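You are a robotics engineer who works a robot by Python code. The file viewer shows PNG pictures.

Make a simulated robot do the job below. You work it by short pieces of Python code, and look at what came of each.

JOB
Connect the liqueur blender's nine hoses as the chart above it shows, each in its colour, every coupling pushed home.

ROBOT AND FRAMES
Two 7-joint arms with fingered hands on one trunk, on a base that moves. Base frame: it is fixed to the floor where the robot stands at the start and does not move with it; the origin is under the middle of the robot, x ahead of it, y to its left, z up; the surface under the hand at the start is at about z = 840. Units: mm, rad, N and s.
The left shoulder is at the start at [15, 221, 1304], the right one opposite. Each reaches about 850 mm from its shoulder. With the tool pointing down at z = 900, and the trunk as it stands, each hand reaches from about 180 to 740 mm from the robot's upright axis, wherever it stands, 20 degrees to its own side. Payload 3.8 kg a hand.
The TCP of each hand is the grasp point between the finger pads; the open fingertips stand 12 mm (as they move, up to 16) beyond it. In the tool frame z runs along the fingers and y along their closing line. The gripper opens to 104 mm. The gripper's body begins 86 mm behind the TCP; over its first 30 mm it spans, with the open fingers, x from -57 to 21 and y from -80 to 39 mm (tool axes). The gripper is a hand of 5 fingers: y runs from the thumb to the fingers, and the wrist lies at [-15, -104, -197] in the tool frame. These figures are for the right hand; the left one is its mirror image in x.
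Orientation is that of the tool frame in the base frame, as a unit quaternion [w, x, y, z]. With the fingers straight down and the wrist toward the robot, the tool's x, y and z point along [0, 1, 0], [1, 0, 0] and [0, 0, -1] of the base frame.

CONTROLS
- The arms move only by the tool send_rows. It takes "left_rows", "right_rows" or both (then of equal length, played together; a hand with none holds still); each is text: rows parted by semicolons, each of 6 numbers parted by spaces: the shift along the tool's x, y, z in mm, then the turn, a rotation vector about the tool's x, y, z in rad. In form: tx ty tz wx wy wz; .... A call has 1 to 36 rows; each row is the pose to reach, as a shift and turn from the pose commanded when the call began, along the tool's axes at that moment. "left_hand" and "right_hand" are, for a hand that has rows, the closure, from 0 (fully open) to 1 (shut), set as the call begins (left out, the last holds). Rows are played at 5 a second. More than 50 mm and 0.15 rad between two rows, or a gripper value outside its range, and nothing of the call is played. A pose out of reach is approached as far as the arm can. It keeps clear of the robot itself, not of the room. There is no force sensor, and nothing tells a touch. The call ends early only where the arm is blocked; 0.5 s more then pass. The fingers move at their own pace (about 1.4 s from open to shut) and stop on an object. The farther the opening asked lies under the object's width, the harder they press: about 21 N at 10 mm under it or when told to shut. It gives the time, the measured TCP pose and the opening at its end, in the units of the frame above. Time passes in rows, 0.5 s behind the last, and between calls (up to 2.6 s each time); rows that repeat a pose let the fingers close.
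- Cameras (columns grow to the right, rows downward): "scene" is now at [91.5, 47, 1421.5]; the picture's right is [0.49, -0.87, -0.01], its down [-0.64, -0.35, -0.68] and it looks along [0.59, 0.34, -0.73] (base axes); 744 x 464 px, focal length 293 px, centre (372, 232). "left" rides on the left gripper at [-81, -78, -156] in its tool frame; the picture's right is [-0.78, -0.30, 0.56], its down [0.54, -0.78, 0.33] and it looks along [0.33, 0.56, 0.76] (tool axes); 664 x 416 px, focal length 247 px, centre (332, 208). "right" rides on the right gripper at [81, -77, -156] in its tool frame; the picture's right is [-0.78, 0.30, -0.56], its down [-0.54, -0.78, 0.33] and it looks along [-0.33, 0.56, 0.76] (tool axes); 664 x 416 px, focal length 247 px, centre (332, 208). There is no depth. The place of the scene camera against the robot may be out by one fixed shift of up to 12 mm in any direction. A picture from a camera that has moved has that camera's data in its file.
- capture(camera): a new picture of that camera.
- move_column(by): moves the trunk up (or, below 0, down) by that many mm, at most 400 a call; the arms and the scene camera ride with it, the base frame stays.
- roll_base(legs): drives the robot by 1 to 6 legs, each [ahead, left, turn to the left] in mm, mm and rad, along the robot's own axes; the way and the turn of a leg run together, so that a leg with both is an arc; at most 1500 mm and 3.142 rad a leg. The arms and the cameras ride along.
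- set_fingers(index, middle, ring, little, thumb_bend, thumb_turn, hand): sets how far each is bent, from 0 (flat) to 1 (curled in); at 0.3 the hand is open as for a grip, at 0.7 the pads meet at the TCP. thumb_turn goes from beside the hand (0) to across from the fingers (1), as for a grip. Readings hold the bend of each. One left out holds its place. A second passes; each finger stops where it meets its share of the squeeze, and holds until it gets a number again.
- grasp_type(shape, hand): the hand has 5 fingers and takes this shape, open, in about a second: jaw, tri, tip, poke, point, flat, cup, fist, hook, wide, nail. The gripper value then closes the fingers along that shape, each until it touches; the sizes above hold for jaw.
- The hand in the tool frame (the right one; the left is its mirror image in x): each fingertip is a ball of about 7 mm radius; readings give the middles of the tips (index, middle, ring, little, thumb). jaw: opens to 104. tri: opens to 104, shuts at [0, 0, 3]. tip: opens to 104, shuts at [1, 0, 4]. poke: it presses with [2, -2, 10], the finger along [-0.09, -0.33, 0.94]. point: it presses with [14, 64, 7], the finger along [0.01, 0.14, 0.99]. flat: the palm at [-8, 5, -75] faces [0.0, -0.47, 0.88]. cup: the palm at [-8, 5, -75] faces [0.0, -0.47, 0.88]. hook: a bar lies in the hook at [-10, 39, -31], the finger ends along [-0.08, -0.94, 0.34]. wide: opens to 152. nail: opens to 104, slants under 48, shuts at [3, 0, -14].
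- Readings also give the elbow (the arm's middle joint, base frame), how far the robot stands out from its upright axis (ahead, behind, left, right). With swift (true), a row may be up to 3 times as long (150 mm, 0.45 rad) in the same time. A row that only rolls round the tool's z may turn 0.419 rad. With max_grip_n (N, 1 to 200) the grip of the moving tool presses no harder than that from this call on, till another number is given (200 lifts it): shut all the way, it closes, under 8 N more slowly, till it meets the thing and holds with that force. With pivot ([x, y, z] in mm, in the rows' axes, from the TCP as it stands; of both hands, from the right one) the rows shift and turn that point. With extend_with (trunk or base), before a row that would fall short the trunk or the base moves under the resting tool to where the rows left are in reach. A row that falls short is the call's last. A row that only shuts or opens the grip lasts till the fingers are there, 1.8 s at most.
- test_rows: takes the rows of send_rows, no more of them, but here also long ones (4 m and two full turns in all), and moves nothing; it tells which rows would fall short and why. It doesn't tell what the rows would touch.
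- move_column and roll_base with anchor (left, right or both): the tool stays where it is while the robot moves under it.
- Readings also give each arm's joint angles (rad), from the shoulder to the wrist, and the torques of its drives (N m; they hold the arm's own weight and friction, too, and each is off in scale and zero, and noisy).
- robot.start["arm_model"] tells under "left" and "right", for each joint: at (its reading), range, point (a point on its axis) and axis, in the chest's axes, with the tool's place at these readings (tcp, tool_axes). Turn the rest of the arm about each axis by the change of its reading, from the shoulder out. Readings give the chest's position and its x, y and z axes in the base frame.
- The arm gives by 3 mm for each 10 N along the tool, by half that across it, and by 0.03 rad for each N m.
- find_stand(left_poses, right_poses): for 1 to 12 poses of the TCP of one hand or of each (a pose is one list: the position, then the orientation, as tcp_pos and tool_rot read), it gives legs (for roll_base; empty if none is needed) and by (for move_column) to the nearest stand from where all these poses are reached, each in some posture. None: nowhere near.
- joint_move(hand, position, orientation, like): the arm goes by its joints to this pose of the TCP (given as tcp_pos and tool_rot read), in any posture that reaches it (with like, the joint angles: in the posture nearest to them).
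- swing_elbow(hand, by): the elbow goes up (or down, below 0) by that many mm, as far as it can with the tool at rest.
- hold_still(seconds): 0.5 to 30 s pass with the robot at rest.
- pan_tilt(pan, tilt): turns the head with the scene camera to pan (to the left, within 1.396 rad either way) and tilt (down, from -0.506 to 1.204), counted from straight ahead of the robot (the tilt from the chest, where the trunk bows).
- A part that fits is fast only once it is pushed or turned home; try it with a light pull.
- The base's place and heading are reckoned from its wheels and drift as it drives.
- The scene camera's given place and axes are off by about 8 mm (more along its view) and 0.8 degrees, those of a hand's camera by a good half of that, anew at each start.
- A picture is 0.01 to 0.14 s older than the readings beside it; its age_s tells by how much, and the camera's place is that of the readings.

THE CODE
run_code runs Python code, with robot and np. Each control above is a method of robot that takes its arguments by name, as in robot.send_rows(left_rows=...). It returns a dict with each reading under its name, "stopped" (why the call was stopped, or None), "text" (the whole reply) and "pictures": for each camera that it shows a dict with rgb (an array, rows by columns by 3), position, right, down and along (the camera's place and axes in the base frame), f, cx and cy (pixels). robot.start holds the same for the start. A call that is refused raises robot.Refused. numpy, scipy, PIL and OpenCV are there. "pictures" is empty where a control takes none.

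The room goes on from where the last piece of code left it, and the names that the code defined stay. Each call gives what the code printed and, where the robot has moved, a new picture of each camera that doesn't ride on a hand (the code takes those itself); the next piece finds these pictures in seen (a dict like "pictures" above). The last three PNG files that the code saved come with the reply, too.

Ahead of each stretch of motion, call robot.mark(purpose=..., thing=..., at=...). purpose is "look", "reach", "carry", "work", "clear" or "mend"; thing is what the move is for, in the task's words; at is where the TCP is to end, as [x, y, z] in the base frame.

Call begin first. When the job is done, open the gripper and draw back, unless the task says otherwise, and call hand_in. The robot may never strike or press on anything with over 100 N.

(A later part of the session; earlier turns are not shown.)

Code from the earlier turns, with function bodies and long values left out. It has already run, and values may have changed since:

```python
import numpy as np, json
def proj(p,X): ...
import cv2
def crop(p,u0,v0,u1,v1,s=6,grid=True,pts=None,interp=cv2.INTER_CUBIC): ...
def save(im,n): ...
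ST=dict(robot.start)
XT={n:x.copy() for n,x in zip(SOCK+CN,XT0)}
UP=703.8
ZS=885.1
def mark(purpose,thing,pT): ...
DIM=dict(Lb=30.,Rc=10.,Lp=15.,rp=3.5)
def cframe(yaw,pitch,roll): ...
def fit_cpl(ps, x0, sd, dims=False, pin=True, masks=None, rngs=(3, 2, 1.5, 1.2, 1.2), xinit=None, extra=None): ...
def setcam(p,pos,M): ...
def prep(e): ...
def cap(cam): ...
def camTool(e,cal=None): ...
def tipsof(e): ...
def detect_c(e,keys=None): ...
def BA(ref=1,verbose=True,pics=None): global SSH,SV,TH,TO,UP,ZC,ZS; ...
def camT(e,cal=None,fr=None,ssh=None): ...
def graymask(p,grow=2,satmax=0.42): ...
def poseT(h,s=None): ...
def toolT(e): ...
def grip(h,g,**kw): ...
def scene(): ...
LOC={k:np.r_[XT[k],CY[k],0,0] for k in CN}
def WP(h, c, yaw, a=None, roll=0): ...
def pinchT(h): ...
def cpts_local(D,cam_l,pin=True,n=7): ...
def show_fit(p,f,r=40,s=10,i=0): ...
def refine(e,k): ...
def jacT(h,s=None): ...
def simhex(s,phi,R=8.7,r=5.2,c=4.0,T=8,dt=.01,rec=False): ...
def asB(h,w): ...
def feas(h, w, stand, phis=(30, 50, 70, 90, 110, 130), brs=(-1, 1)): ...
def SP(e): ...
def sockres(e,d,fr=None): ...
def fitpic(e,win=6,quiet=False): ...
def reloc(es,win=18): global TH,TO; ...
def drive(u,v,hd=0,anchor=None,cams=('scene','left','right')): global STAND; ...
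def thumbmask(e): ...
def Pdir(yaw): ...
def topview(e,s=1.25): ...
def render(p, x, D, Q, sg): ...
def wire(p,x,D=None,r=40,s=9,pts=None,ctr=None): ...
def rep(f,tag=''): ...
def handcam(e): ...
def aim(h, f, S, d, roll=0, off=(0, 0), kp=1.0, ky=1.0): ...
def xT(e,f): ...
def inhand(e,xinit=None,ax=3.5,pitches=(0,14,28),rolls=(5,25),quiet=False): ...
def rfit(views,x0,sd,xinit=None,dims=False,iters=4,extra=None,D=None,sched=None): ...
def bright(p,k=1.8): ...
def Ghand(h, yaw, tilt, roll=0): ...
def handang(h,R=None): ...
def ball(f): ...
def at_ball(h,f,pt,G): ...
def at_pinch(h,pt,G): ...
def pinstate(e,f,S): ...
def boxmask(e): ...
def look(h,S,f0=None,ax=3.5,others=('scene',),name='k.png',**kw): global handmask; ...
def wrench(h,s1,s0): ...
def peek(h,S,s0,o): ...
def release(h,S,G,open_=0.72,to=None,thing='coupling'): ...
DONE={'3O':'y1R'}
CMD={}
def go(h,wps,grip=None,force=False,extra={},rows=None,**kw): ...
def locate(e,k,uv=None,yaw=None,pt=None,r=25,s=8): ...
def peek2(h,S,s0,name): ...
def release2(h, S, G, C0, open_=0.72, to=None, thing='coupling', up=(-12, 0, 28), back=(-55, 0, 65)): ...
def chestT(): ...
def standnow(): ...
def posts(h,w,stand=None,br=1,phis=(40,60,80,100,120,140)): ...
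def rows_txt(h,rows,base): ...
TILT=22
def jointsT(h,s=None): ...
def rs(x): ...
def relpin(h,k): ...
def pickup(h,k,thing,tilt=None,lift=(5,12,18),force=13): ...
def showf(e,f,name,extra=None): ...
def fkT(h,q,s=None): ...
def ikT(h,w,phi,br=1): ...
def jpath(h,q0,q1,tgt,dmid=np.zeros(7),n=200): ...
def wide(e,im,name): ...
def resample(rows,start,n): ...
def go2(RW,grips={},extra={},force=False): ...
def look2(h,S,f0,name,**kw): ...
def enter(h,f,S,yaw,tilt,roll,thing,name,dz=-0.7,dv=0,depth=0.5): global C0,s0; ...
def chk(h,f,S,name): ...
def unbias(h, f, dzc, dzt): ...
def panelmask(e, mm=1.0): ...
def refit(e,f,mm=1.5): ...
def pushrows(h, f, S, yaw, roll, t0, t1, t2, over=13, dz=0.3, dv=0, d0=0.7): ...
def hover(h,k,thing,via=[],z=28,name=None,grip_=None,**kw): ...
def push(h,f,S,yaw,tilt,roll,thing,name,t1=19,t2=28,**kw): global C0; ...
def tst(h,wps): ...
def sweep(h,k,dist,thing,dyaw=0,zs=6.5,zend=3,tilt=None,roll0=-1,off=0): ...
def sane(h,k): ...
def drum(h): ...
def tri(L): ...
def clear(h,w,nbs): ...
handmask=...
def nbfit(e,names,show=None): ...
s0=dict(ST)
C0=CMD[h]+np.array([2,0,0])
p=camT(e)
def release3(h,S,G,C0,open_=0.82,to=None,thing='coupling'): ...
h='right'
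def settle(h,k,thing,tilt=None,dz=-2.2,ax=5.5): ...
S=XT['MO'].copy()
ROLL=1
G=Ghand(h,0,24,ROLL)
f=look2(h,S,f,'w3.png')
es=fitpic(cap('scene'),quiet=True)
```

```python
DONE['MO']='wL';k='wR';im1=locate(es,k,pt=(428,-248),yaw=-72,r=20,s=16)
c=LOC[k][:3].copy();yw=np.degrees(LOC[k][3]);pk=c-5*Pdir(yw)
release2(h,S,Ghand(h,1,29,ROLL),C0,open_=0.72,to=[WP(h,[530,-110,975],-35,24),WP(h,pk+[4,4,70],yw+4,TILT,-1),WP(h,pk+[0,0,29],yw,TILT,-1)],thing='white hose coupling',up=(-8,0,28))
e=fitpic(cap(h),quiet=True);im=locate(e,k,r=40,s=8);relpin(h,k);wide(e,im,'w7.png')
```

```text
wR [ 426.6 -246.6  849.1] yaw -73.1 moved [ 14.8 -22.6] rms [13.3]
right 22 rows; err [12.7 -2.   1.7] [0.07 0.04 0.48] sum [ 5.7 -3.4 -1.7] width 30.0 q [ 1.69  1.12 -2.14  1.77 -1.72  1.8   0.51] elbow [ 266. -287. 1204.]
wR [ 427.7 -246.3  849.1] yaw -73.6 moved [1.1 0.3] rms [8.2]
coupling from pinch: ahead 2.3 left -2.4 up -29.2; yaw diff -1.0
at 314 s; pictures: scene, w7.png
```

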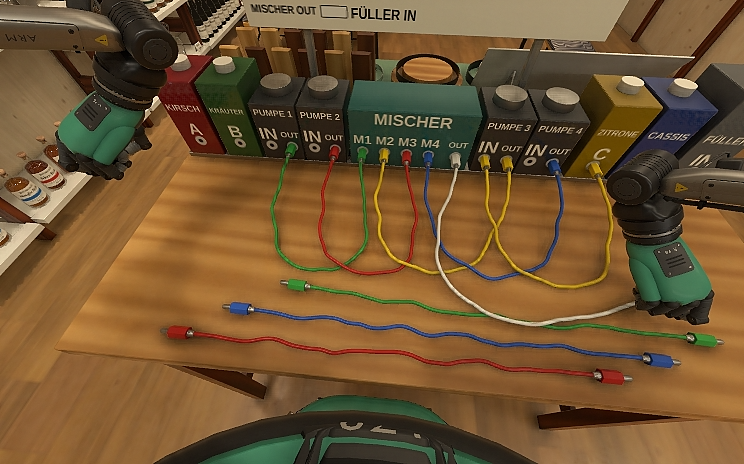

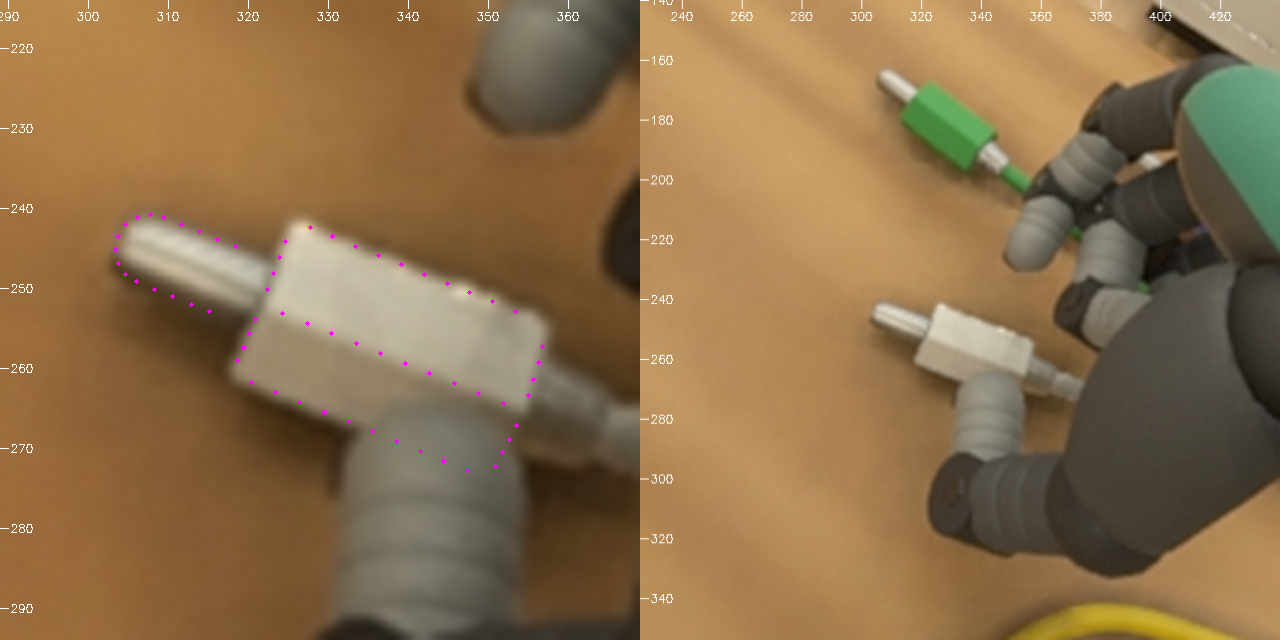

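```python
import inspect
if settle(h,k,'white hose coupling',ax=6):
    e,f=pickup(h,k,'white hose coupling'); showf(e,f,'wR_pick.png')
else: print('not centred')
```

```text
right 5 rows; err [-0.6  1.9  2.8] [ 0.04 -0.15  0.05] sum [ 5.1 -1.5  1.1] width 30.3 q [ 1.62  1.08 -2.15  1.72 -1.72  1.73  0.54] elbow [ 272. -277. 1196.]
coupling from pinch: ahead 8.0 left 0.1 up -0.6; yaw diff -0.1
width 14.2 tips [4.6, 13.1, -14.2] [3.6, -16.0, -15.2] [0.74, 0.96, 0.98, 0.99, 0.5, 1.0]
right 3 rows; err [ 0.2 -2.1 -1.8] [ 0.08  0.26 -0.11] sum [ 5.3 -3.6 -0.7] width 14.9 q [ 1.66  1.11 -2.13  1.75 -1.72  1.77  0.53] elbow [ 270. -283. 1198.]
 lifted: width 14.9 [2.7, 13.4, -14.3] [2.8, -16.5, -15.4]
   starts: [(8.1, -3, -6), (8.1, -3, -6), (8.1, -3, -6), (8.1, -3, -66), (8.1, -3, -6), (8.1, -3, -66)]
hand tip [36.4  1.  -0.2] [6.4 0.8 1.3] ypr [ 0.4 -2.9 -5.8] sd [0.2 0.3 0.6] [0.7 1.3 0.9] rms [8.1] 
at 318 s; pictures: scene, wR_pick.png
```

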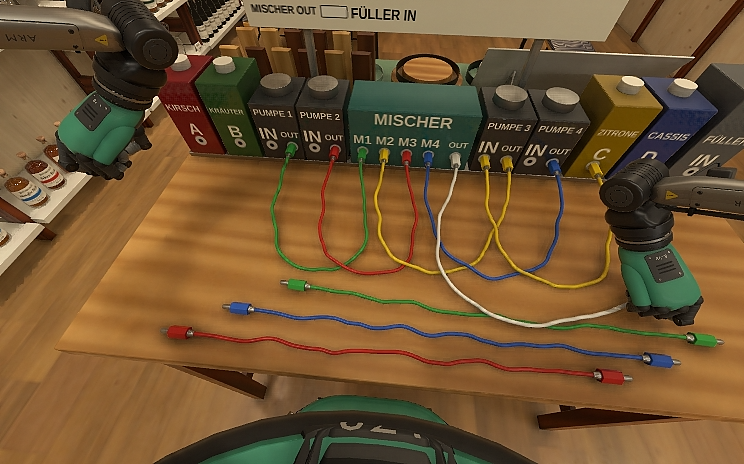

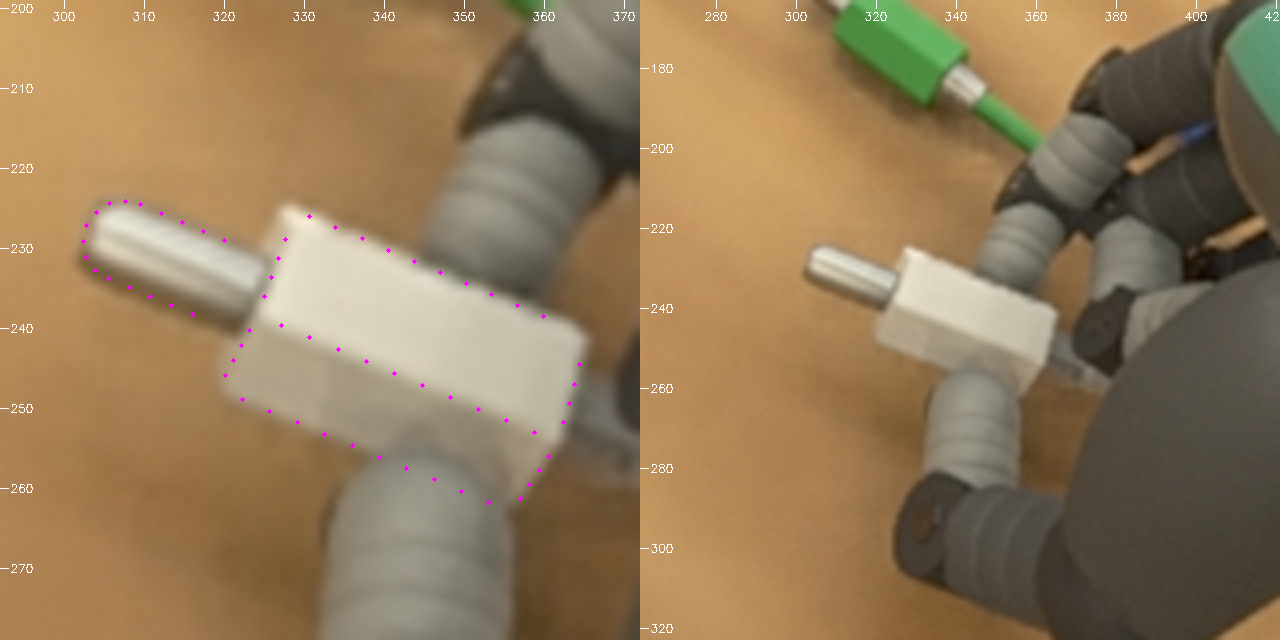

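```python
grip(h,1.0,max_grip_n=15)
S=np.array([UP,XT['F'],ZS]);print(S)
f['x'][4]=0
for tl in (24,28,32):
  for ro in (1,6):
    P,R=at_ball(h,f,S+[13,0,0],Ghand(h,0,tl,ro));print(tl,ro,'cam',(P+R@[81,-77,-156]).round(),'wrist',(P+R@[-15,-104,-197]).round())
es=fitpic(cap('scene'),quiet=True);p=camT(es);q=proj(p,S+[0,0,100]);save(crop(bright(p,1.3),600,30,744,230,5,pts=proj(p,S)),'F_view.png')
```

```text
width 11.9 tips [3.7, 12.0, -12.7] [2.8, -16.1, -14.8] [0.74, 1.0, 1.0, 1.0, 0.5, 1.0]
Traceback (most recent call last):
  File "code171", line 2, in <module>
    S=np.array([UP,XT['F'],ZS]);print(S)
ValueError: setting an array element with a sequence. The requested array has an inhomogeneous shape after 1 dimensions. The detected shape was (3,) + inhomogeneous part.
at 319 s; pictures: scene
```

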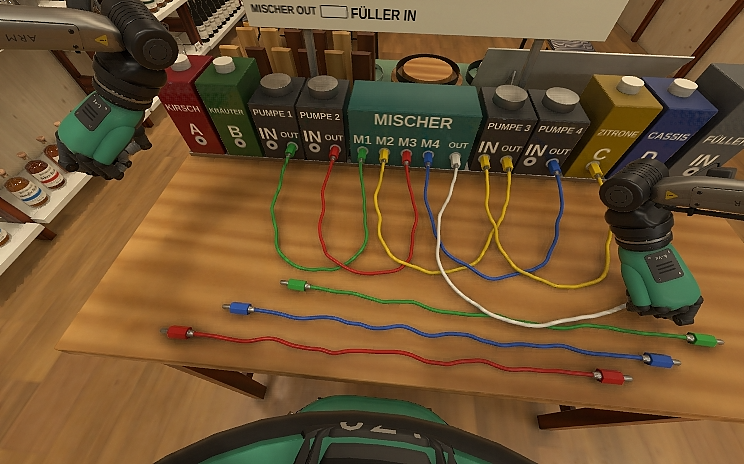

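```python
S=np.array(XT['F']).copy();print(S)
f['x'][4]=0
for tl in (24,28,32):
  for ro in (1,6):
    P,R=at_ball(h,f,S+[13,0,0],Ghand(h,0,tl,ro));print(tl,ro,'cam',(P+R@[81,-77,-156]).round(),'wrist',(P+R@[-15,-104,-197]).round())
es=fitpic(cap('scene'),quiet=True);p=camT(es);q=proj(p,S+[0,0,100]);save(crop(bright(p,1.3),600,30,744,230,5,pts=proj(p,S)),'F_view.png')
print(pinchT(h),handang(h))
```

```text
[ 704.73018491 -420.49065415  889.24752583]
24 1 cam [ 699. -349. 1045.] wrist [ 595. -322. 1044.]
24 6 cam [ 699. -362. 1051.] wrist [ 595. -335. 1052.]
28 1 cam [ 688. -349. 1043.] wrist [ 584. -321. 1035.]
28 6 cam [ 688. -362. 1049.] wrist [ 584. -334. 1043.]
32 1 cam [ 678. -348. 1041.] wrist [ 574. -321. 1025.]
32 6 cam [ 678. -362. 1046.] wrist [ 574. -333. 1033.]
[ 425.85054901 -241.15767133  864.64018466] [-73.6657389   21.87900176  -1.09490322]
at 319 s; pictures: F_view.png
```

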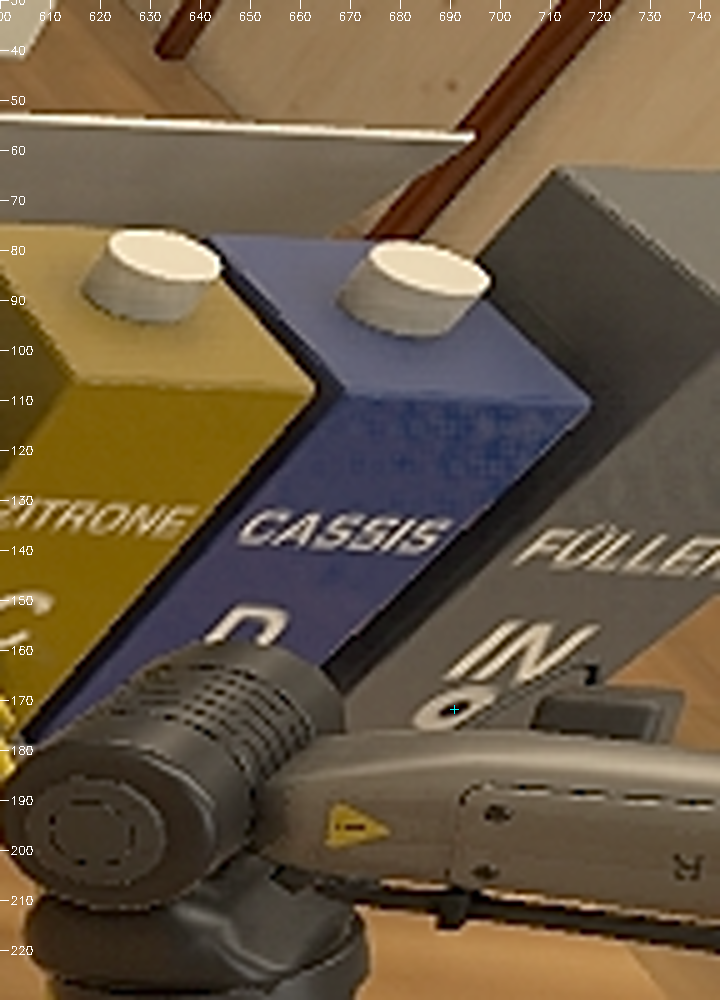

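```python
ROLL=1;G=Ghand(h,0,26,ROLL);thing='white hose coupling to FÜLLER IN'
mark('carry',thing,S+[-45,0,0])
go(h,[WP(h,np.array([450,-265,910.]),-68,22,0),WP(h,np.array([540,-365,925.]),-30,24,0),at_ball(h,f,S+[-45,3,12],Ghand(h,-4,26,ROLL)),at_ball(h,f,S+[-17,0,1],G)],vmax=32,acc=10,blend=35,endslow=(10,6))
f=look2(h,S,f,'wR_look.png')
```

```text
right 15 rows; err [ 0.5 -0.5 -0.6] [-0.12 -0.27  0.15] sum [ 5.8 -4.1 -1.3] width 10.4 q [ 1.63  1.09 -2.14  1.12 -2.21  0.81 -0.88] elbow [ 272. -280. 1194.]
  right sockets ['F'] rms 0.01 dp [ 0.4 -0.7  0.1] [0.4 0.3 0.1]
hand tip [36.6 -1.1  1.7] [ 6.6 -1.   0.6] ypr [ -0.2   2.2 -16.9] sd [0.2 0.4 0.7] [0.6 0.9 0.9] rms [13.5] 
  tip-socket [-12.5  -2.8   0.7] pin yaw,pitch [-0.3 13.4] pinch-socket [-48.1  -1.7  -7.2] hand [ 0.2 26.2  0.9]
at 322 s; pictures: scene, wR_look.png
```

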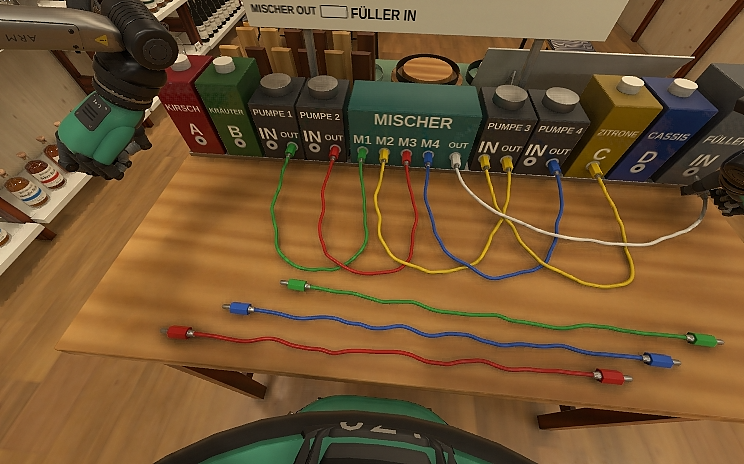

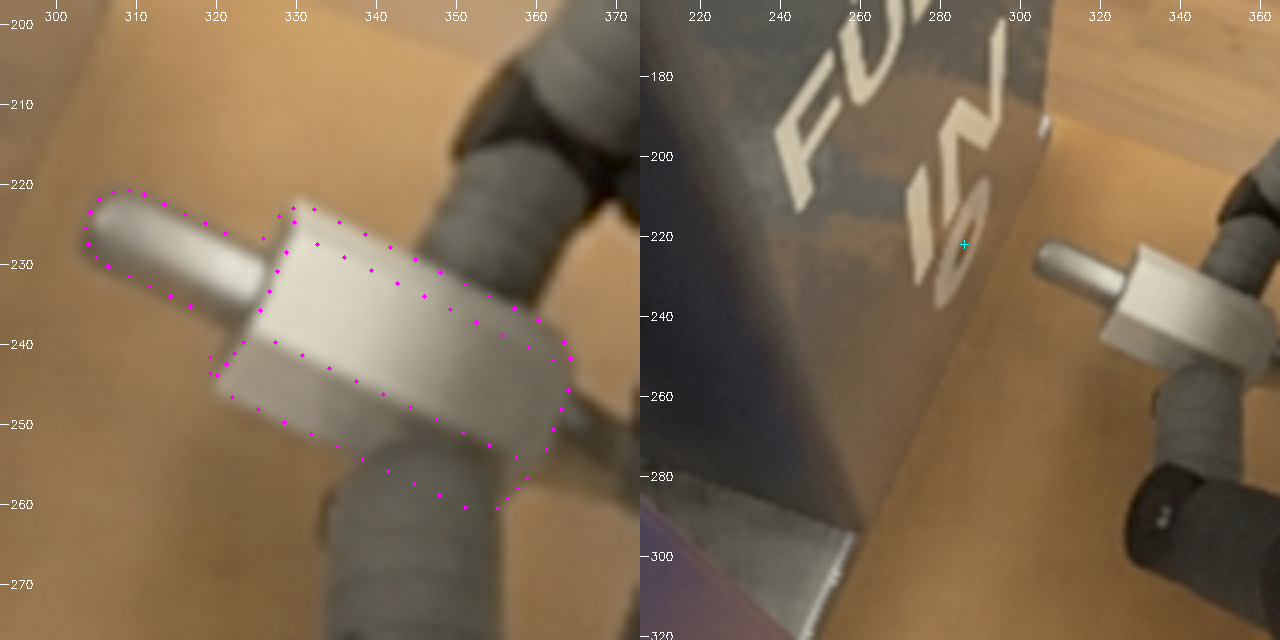

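```python
e=f['e']
g=inhand(e,pitches=(-5,2,9),rolls=(-8,5,45));pinstate(e,g,S)
p=camT(e);save(np.concatenate([wire(bright(p,1.5),xT(e,g),None,40,8,pts=proj(p,S)),crop(bright(p,1.2),295,205,375,285,8)],1),'wR_look2.png')
```

```text
   starts: [(13.1, 2, -17), (13.2, 2, -17), (13.2, 2, -17), (13.2, 2, -17), (13.2, 2, -17), (13.2, 2, -17), (13.2, 2, -17), (19.8, 2, 7), (20.0, 0, 7)]
hand tip [36.6 -1.1  1.6] [ 6.6 -1.   0.5] ypr [ -0.2   2.2 -17. ] sd [0.2 0.4 0.7] [0.6 0.9 0.9] rms [13.4] 
  tip-socket [-12.5  -2.9   0.6] pin yaw,pitch [-0.3 13.4] pinch-socket [-48.1  -1.7  -7.2] hand [ 0.2 26.2  0.9]
at 322 s; pictures: wR_look2.png
```

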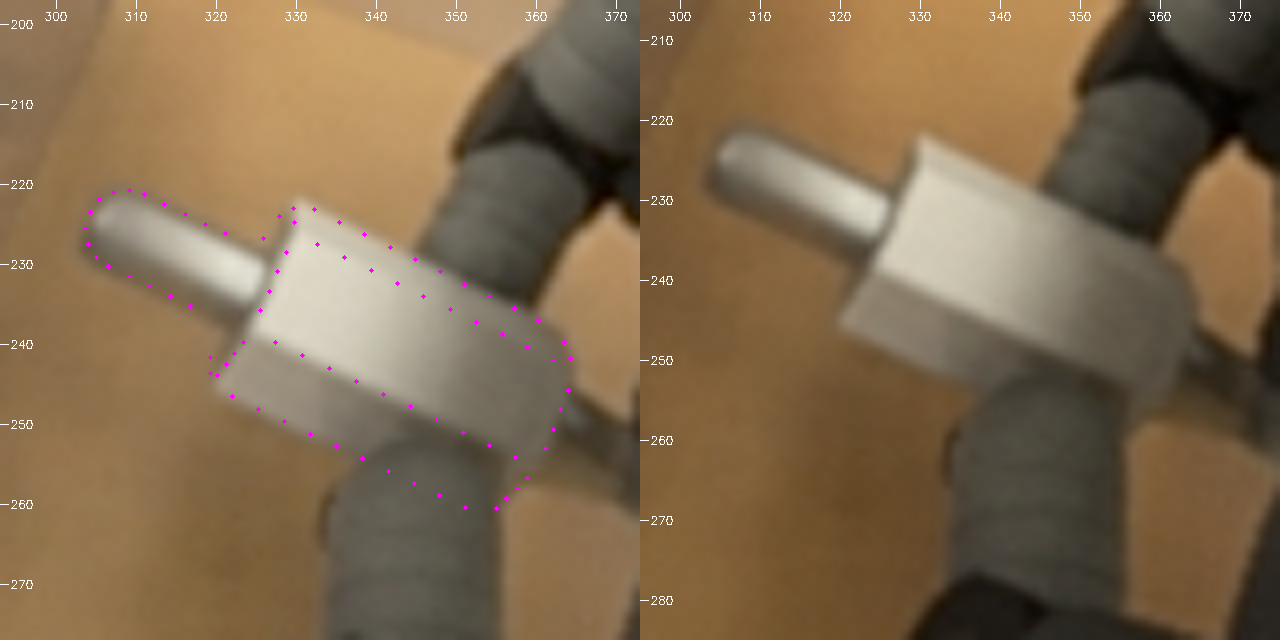

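```python
e=enter(h,f,S,0,25,ROLL,thing,'wR_enter.png',dz=0.2,depth=1.2)
```

```text
right 5 rows; err [-1.1  2.2  1.5] [-0.04 -0.05 -0.02] sum [ 4.7 -1.9  0.2] width 10.5 q [ 1.61  1.02 -2.12  1.02 -2.14  0.82 -0.95] elbow [ 290. -269. 1188.]
  tip-socket [3.8 2.3 1.6] pin yaw,pitch [-0.5 12.2] pinch-socket [-32.    3.5  -5.7] hand [-0. 25.  1.]
[ 2.8 -1.4 -0.9] [2.9, 11.9, -13.2] [2.7, -14.5, -14.5]
at 324 s; pictures: scene, wR_enter.png
```

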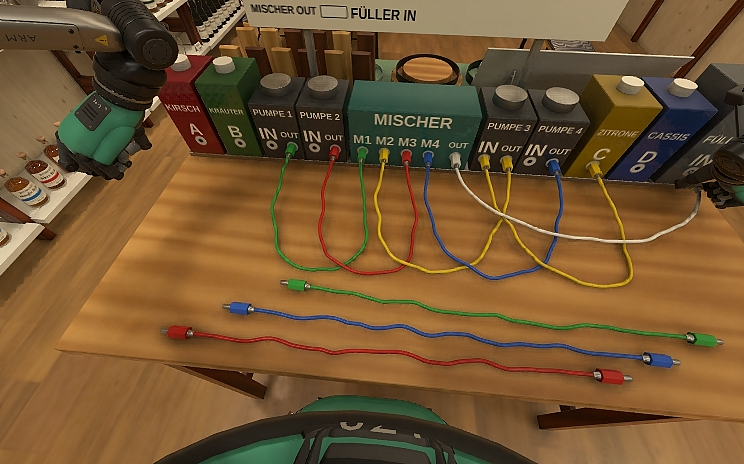

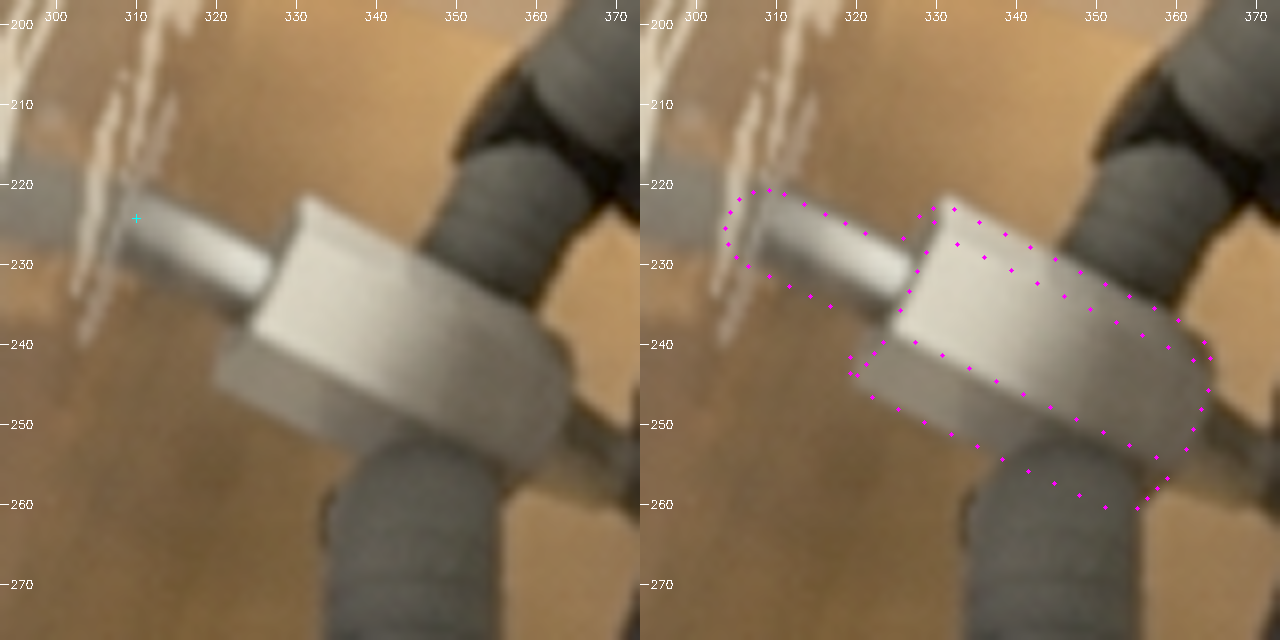

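```python
e=push(h,f,S,0,25,ROLL,thing,'wR_push.png',t1=28,t2=32,dz=0.3,d0=1.0)
```

```text
right 9 rows; err [-13.3  -5.1  -1.6] [ 0.04  0.25 -0.55] sum [-8.6 -7.  -1.4] width 10.5 q [ 1.57  1.01 -2.11  0.98 -2.22  0.72 -0.81] elbow [ 289. -263. 1185.]
pinch-socket [-20.5  -3.9  -3.3] force [22.6  0.2  7.7] w 10.5 [5.1, 11.8, -14.2] [-5.0, -11.8, -18.6]
at 326 s; pictures: scene, wR_push.png
```

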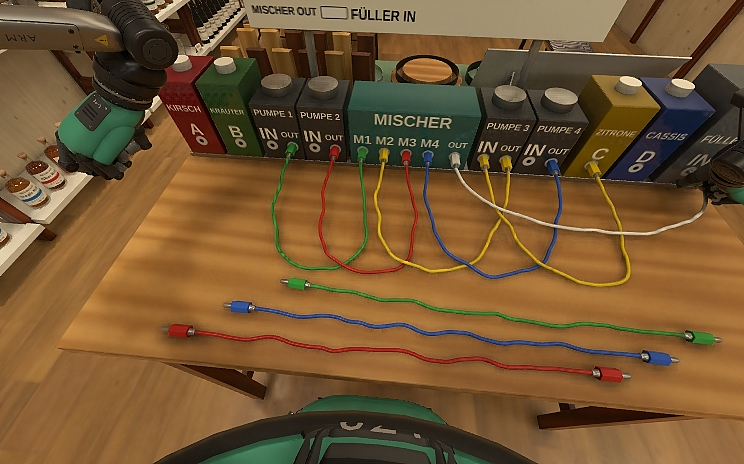

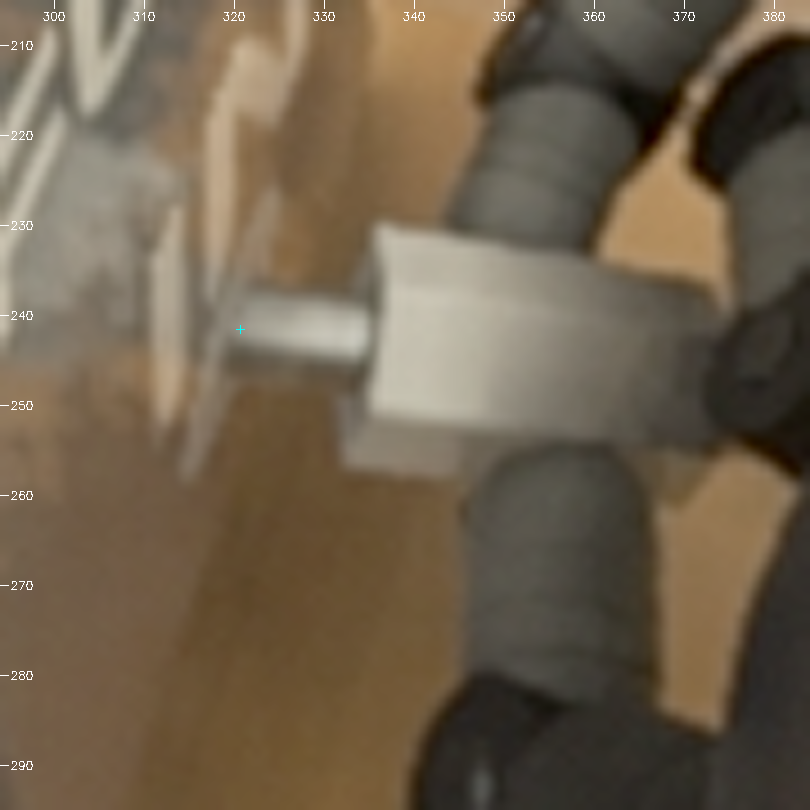

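```python
e=fitpic(e);p=camT(e);m=handmask(e)|panelmask(e,1.5);C=[]
for yw in(-25,-15,15,25):
  for pt in(-15,0,15,25):
    for rl in(0,20,40):
        R_=cframe(np.radians(yw),np.radians(pt),np.radians(rl));c=S+[3,0,0]-30*R_[:,0]
        x0=np.r_[c,np.radians([yw,pt,rl])]
        try:
            g=fit_cpl([p],x0,np.array([3,3,3,.3,.3,.2]),masks=[m],rngs=(6,4,2))
            g=rfit([(p,m,h)],g['x'],np.array([4,4,4,.3,.4,2]),iters=3);C.append(g)
        except Exception as ex: pass
C.sort(key=lambda g:g['rms'][0])
for g in C[:8]:
    x=g['x'];print(round(g['rms'][0],1),(x[:3]-S).round(1),np.degrees(x[3:]).round(1),'tip',(x[:3]+30*cframe(*x[3:])[:,0]-S).round(1))
save(np.concatenate([wire(bright(p,1.5),C[0]['x'],None,45,8,pts=proj(p,S)),cv2.resize(bright(p,1.3)['rgb'][:,124:540],(720,720))],1),'wR_jam.png');print(pinchT(h)-S,handang(h),p['position'])
```

```text
no sockets
14.2 [-22.2  -6.1  -4.7] [15.  12.7 32.1] tip [6.1 1.5 1.8]
14.2 [-22.2  -5.6  -3.9] [ 15.1  12.9 -27.5] tip [6.1 2.  2.8]
14.2 [-22.1  -6.7  -5.9] [15.  12.5 91.5] tip [6.2 0.9 0.6]
14.3 [-22.2  -5.8  -4.3] [15.  12.7 32.3] tip [6.1 1.8 2.3]
14.3 [-22.2  -5.9  -4.4] [14.8 12.4 32.3] tip [6.1 1.6 2.1]
14.4 [-22.2  -5.3  -3.3] [ 15.1  13.  -27.2] tip [6.  2.3 3.5]
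14.4 [-22.2  -5.6  -3.8] [15.  12.6 92.5] tip [6.1 2.  2.7]
14.4 [-22.3  -5.6  -3.9] [14.9 12.4 92.6] tip [6.  1.9 2.6]
[-20.5074969   -3.88590768  -3.28932639] [-0.55768187 31.74169593  1.03784406] [ 683.20535154 -346.2597657  1049.55747468]
at 326 s; pictures: wR_jam.png
```

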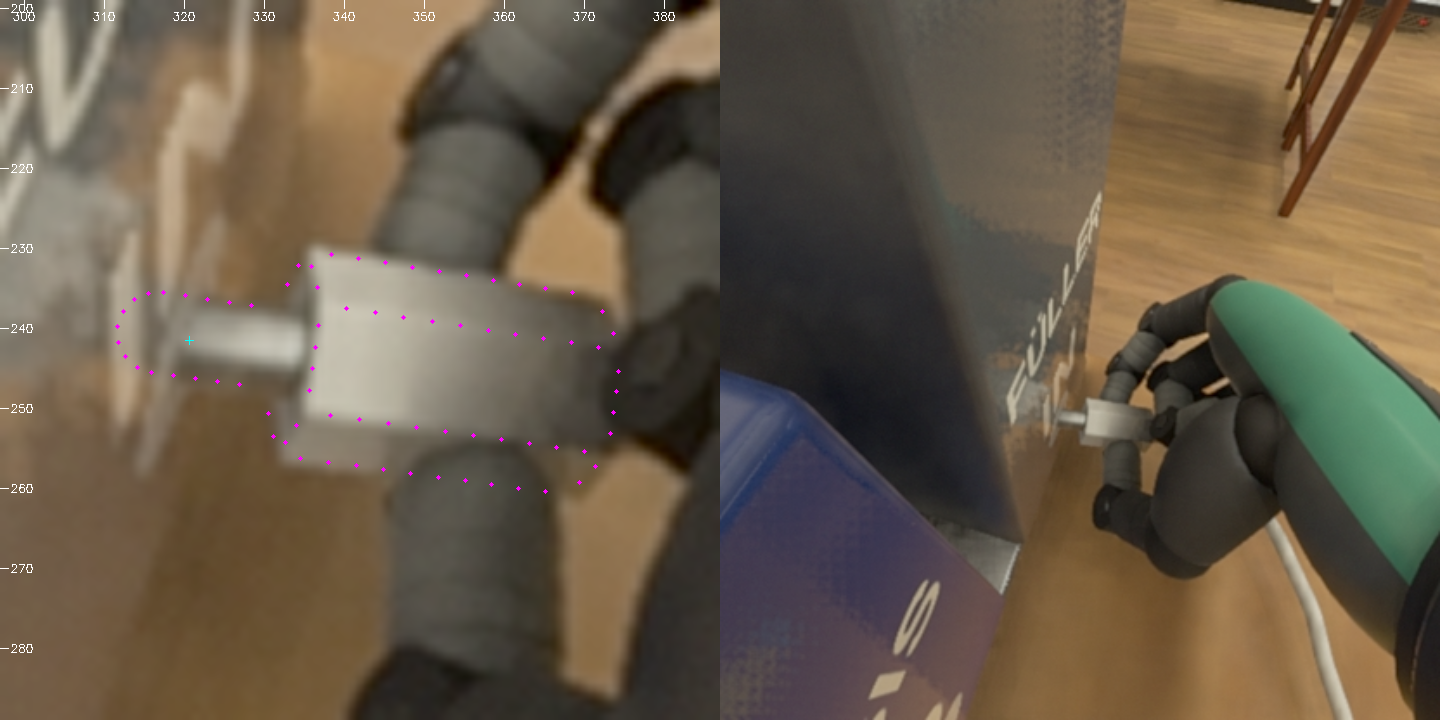

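```python
d=CMD[h]-C0;print(d);mark('mend',thing,S+[-27,1,1])
rows=[at_pinch(h,S+np.array(x)+d,Ghand(h,0,t,ROLL)) for x,t in (((-14,1.2,-1),31),((-21,1.5,0),29),((-25,2,1.5),27),((-25.5,2,2.8),25.5))]
go(h,None,rows=rows)
def freefit(e,S,x0,name):
    p=camT(e);m=handmask(e)|panelmask(e,1.5);C=[]
    for yw in(-10,0,12):
      for pt in(-8,4,14):
        for rl in(0,20,40):
            R_=cframe(np.radians(yw),np.radians(pt),np.radians(rl));c=S+[x0,0,0]-30*R_[:,0]
            try:
                g=fit_cpl([p],np.r_[c,np.radians([yw,pt,rl])],np.array([3,3,3,.3,.3,.2]),masks=[m],rngs=(6,4,2))
                C.append(rfit([(p,m,e['cam'])],g['x'],np.array([4,4,4,.3,.4,2]),iters=3))
            except Exception as ex: pass
    C.sort(key=lambda g:g['rms'][0])
    for g in C[:4]:
        x=g['x'];print(round(g['rms'][0],1),(x[:3]-S).round(1),np.degrees(x[3:]).round(1),'tip',(x[:3]+30*cframe(*x[3:])[:,0]-S).round(1))
    save(wire(bright(p,1.5),C[0]['x'],None,45,8,pts=proj(p,S)),name);print('pinch',(pinchT(e['cam'])-S).round(1),handang(e['cam']).round(1),'force',wrench(e['cam'],ST,s0),ST[e['cam']+'_fingertips'][0],ST[e['cam']+'_fingertips'][4],'cmd-act',(C0-CMD[e['cam']]).round(1));return C[0]
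e=cap(h);g=freefit(e,S,6,'wR_jam2.png')
```

```text
[-13.3  -5.1  -1.6]
right 4 rows; err [12.3  4.1 -1.3] [-0.01 -0.08  0.42] sum [ 3.7 -2.9 -2.7] width 9.6 q [ 1.61  1.02 -2.1   1.   -2.13  0.81 -0.97] elbow [ 292. -266. 1190.]
13.6 [-23.5  -0.3   1.1] [  3.4   0.5 -82.9] tip [6.4 1.5 1.4]
13.9 [-23.5  -0.2   1.2] [ 3.4  0.5 37.1] tip [6.4 1.6 1.5]
14.0 [-23.4   0.7   2.3] [  2.    1.1 -22.1] tip [6.5 1.7 2.9]
14.2 [-23.5   0.1   1.8] [  3.5   0.6 -22.6] tip [6.5 1.9 2.1]
pinch [-26.    1.    0.1] [ 0.5 25.6  1. ] force [2.8 0.1 2.8] [4.5, 12.6, -13.1] [-0.2, -12.0, -16.6] cmd-act [1.  1.  2.9]
at 327 s; pictures: scene, wR_jam2.png
```

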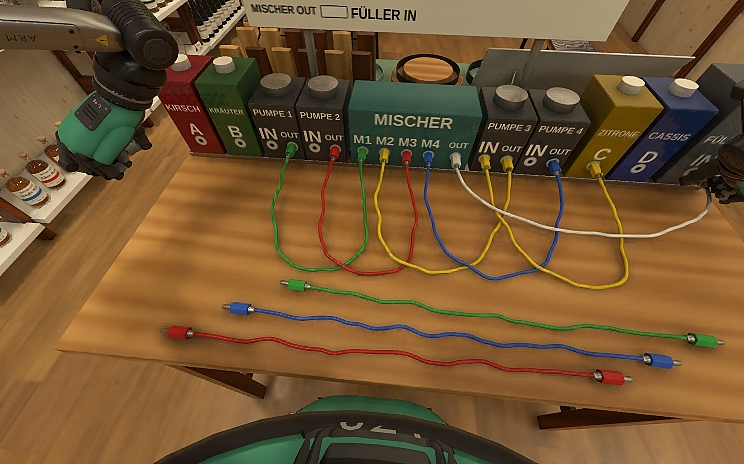

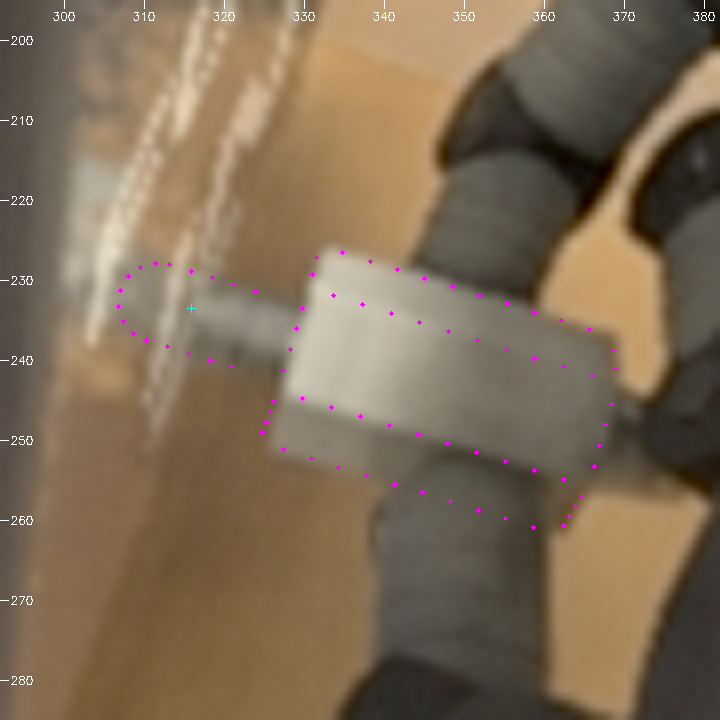

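```python
d=CMD[h]-C0;mark('work',thing,S+[-16,0,0])
rows=[at_pinch(h,S+np.array(x)+d,Ghand(h,0,t,ROLL)) for x,t in (((-23,2.3,2.8),25.5),((-20.5,2.6,2.6),26),((-17.5,3,2.4),27),((-14,3.2,2.2),28),((-10,3.4,2),29.5),((-6.5,3.5,1.8),31),((-4.5,3.5,1.6),32))]
go(h,None,rows=rows)
e=peek2(h,S,s0,'wR_push2.png')
```

```text
right 7 rows; err [-11.4  -2.7   1.4] [-0.37  0.09 -0.28] sum [-7.7 -5.6 -1.3] width 10.3 q [ 1.6   0.99 -2.15  0.97 -2.2   0.72 -0.8 ] elbow [ 293. -262. 1188.]
pinch-socket [-17.1   0.4  -0.1] force [23.  -4.2  5.8] w 10.3 [4.1, 12.3, -15.0] [-4.3, -13.4, -17.4]
at 329 s; pictures: scene, wR_push2.png
```

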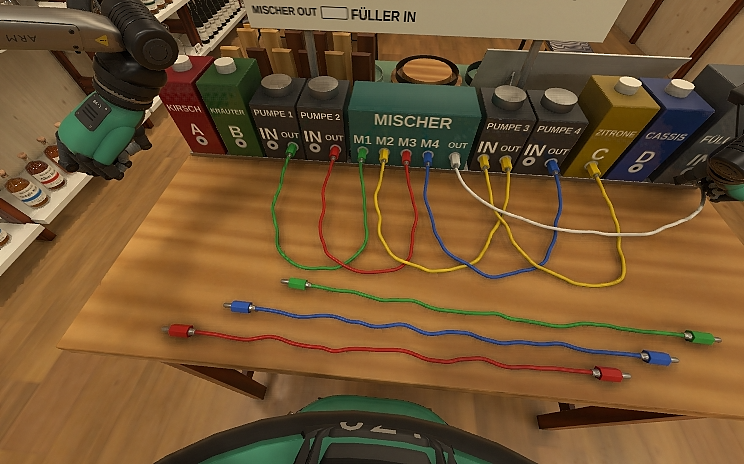

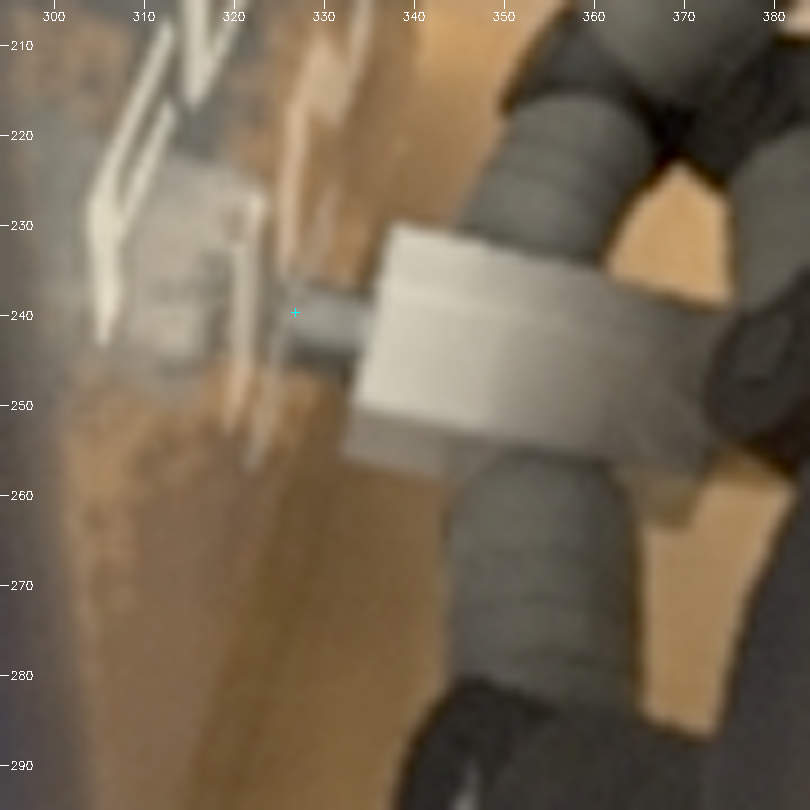

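```python
g=freefit(e,S,10,'wR_jam3.png'); print(DIM); print(camT(e)['position'])
es=fitpic(cap('scene'),quiet=True);save(crop(bright(camT(es),1.5),640,110,744,230,7,pts=proj(camT(es),S)),'wR_sc3.png')
```

```text
13.2 [-19.4  -0.9  -1.1] [ 6.   5.5 31.1] tip [10.3  2.2  1.8]
13.3 [-19.4  -0.6  -0.5] [ 6.   5.5 31.4] tip [10.3  2.5  2.4]
13.3 [-19.4  -0.8  -0.8] [  6.    5.5 -28.7] tip [10.3  2.3  2.1]
13.3 [-19.4  -1.   -1.1] [  5.9   5.5 -28.9] tip [10.3  2.1  1.7]
pinch [-17.1   0.4  -0.1] [-0.2 31.9  0.6] force [23.  -4.2  5.8] [4.1, 12.3, -15.0] [-4.3, -13.4, -17.4] cmd-act [12.4  3.7  1.5]
{'Lb': 28.0, 'Rc': 9.24, 'Lp': 16.0, 'rp': 3.55}
[ 685.61999575 -340.8653938  1052.20921841]
at 329 s; pictures: wR_jam3.png, wR_sc3.png
```

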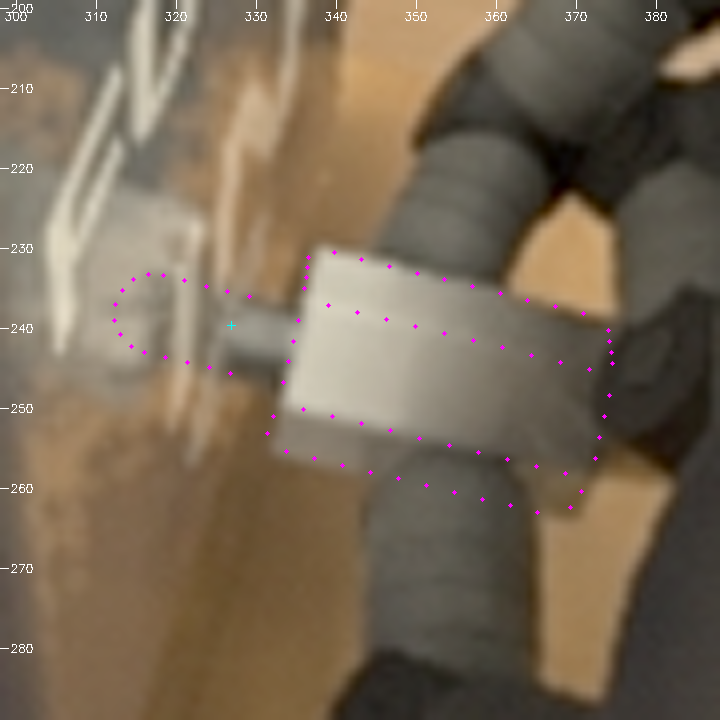

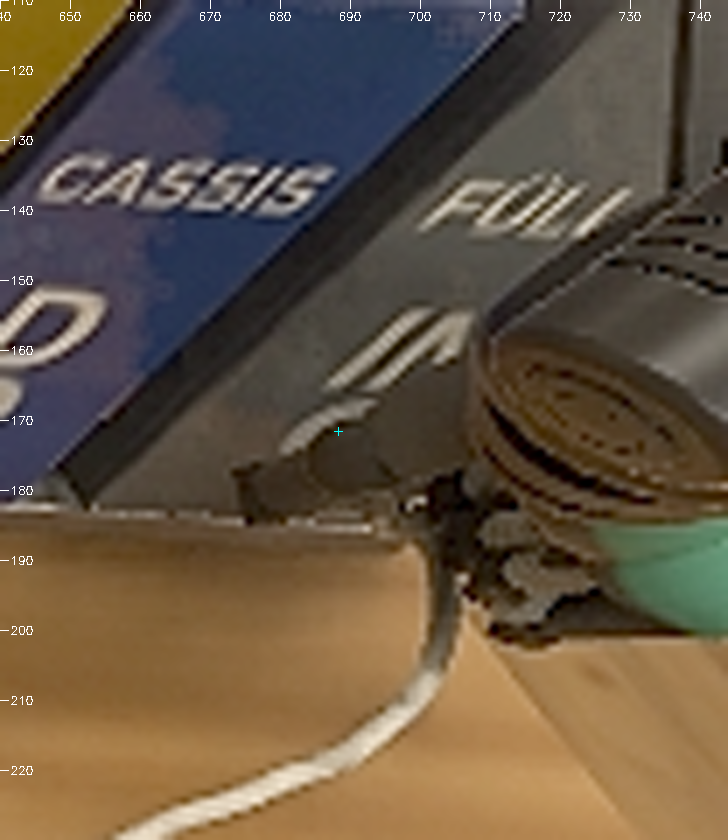

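```python
d=CMD[h]-C0;mark('mend',thing,S+[-13,1,1])
rows=[at_pinch(h,S+np.array(x)+d,Ghand(h,y,t,ROLL)) for x,t,y in (((-5,5.5,3),31.5,-.7),((-4.5,7,4.2),31,-1.4),((-2.5,7.6,4.6),31,-2),((-1,7.6,4.6),31.5,-2))]
go(h,None,rows=rows)
e=peek2(h,S,s0,'wR_push3.png');g=freefit(e,S,14,'wR_jam4.png');print(camT(e)['position'])
```

```text
right 4 rows; err [ 2.3 -1.5 -0.8] [ 0.08  0.03 -0.02] sum [-5.4 -7.1 -2.1] width 9.2 q [ 1.6   0.97 -2.14  0.95 -2.17  0.75 -0.81] elbow [ 300. -257. 1191.]
pinch-socket [-10.9   2.5   2.3] force [15.3  2.9  9.6] w 9.2 [3.4, 12.0, -13.2] [-3.4, -13.4, -16.1]
15.0 [-15.8  -7.4 -12.2] [19.  33.4 -2.9] tip [7.9 0.8 4.3]
15.0 [-15.9  -4.4  -6.4] [18.3 34.8 53. ] tip [ 7.5  3.3 10.7]
15.2 [-15.8  -7.  -11.4] [19.4 33.8 -3.7] tip [7.8 1.3 5.3]
17.0 [-12.4   2.    2.5] [ 14.7  24.6 -26.4] tip [14.   8.9 15. ]
pinch [-10.9   2.5   2.3] [-2.  31.5  1.1] force [15.3  2.9  9.6] [3.4, 12.0, -13.2] [-3.4, -13.4, -16.1] cmd-act [10.1  5.2  2.3]
[ 695.52777513 -340.06983318 1055.23197326]
at 330 s; pictures: scene, wR_push3.png, wR_jam4.png
```

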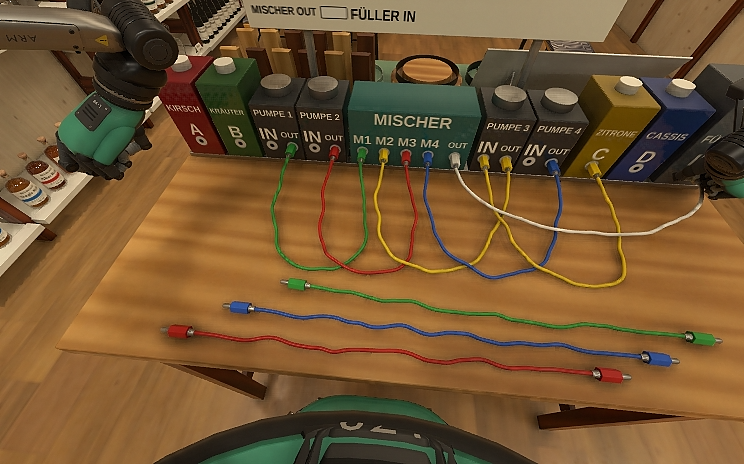

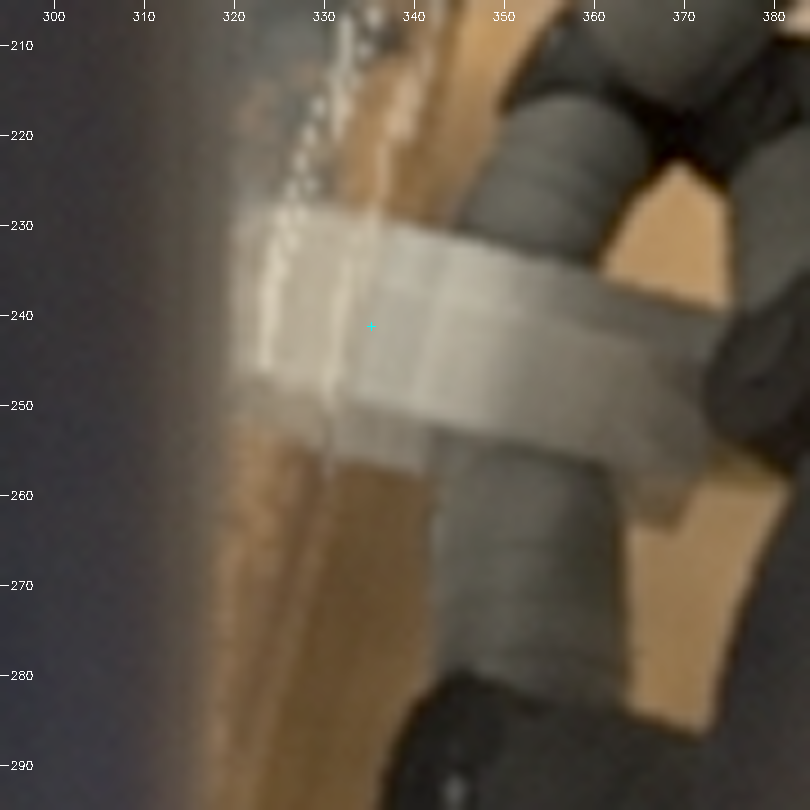

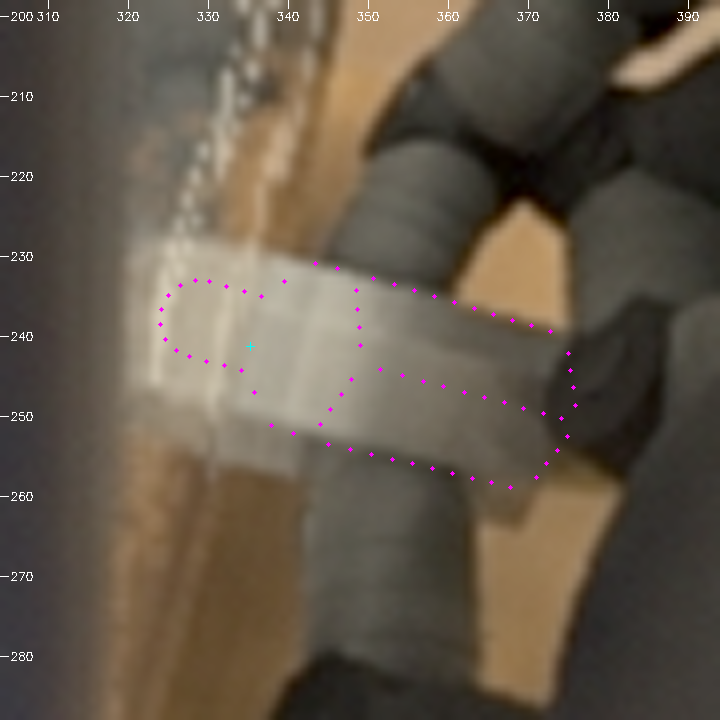

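```python
DONE['F']='wR'
release2(h,S,Ghand(h,-2,31.5,ROLL),C0,open_=0.72,to=[WP(h,np.array([520,-390,1000.]),-40,24,0)],thing='white hose coupling')
es=fitpic(cap('scene'),quiet=True)
ims=[locate(es,'g2L',pt=(400,336),yaw=87,r=20,s=16),locate(es,'b2L',pt=(350,416),yaw=87,r=20,s=16)]
save(np.concatenate(ims,1),'g2L_loc.png');save(topview(es),'top_a1.png');nbfit(es,['F']) if 0 else None
p=camT(es);q=proj(p,S);save(crop(bright(p,1.4),q[0]-40,q[1]-30,q[0]+40,q[1]+40,10,pts=proj(p,np.array([S,S-[28,0,0]]))),'F_done.png')
```

```text
right 16 rows; err [8.6 3.4 0.8] [ 0.3  -0.37  0.41] sum [ 3.2 -3.7 -1.3] width 29.8 q [ 1.9   1.39 -2.02  1.68 -2.21  1.73 -0.44] elbow [ 197. -315. 1221.]
g2L [398.7 335.1 849.1] yaw 85.0 moved [3.8 0.7] rms [12.6]
b2L [349.9 416.  849.1] yaw 88.5 moved [-0.2  0.1] rms [15.5]
at 333 s; pictures: scene, g2L_loc.png, top_a1.png, F_done.png
```

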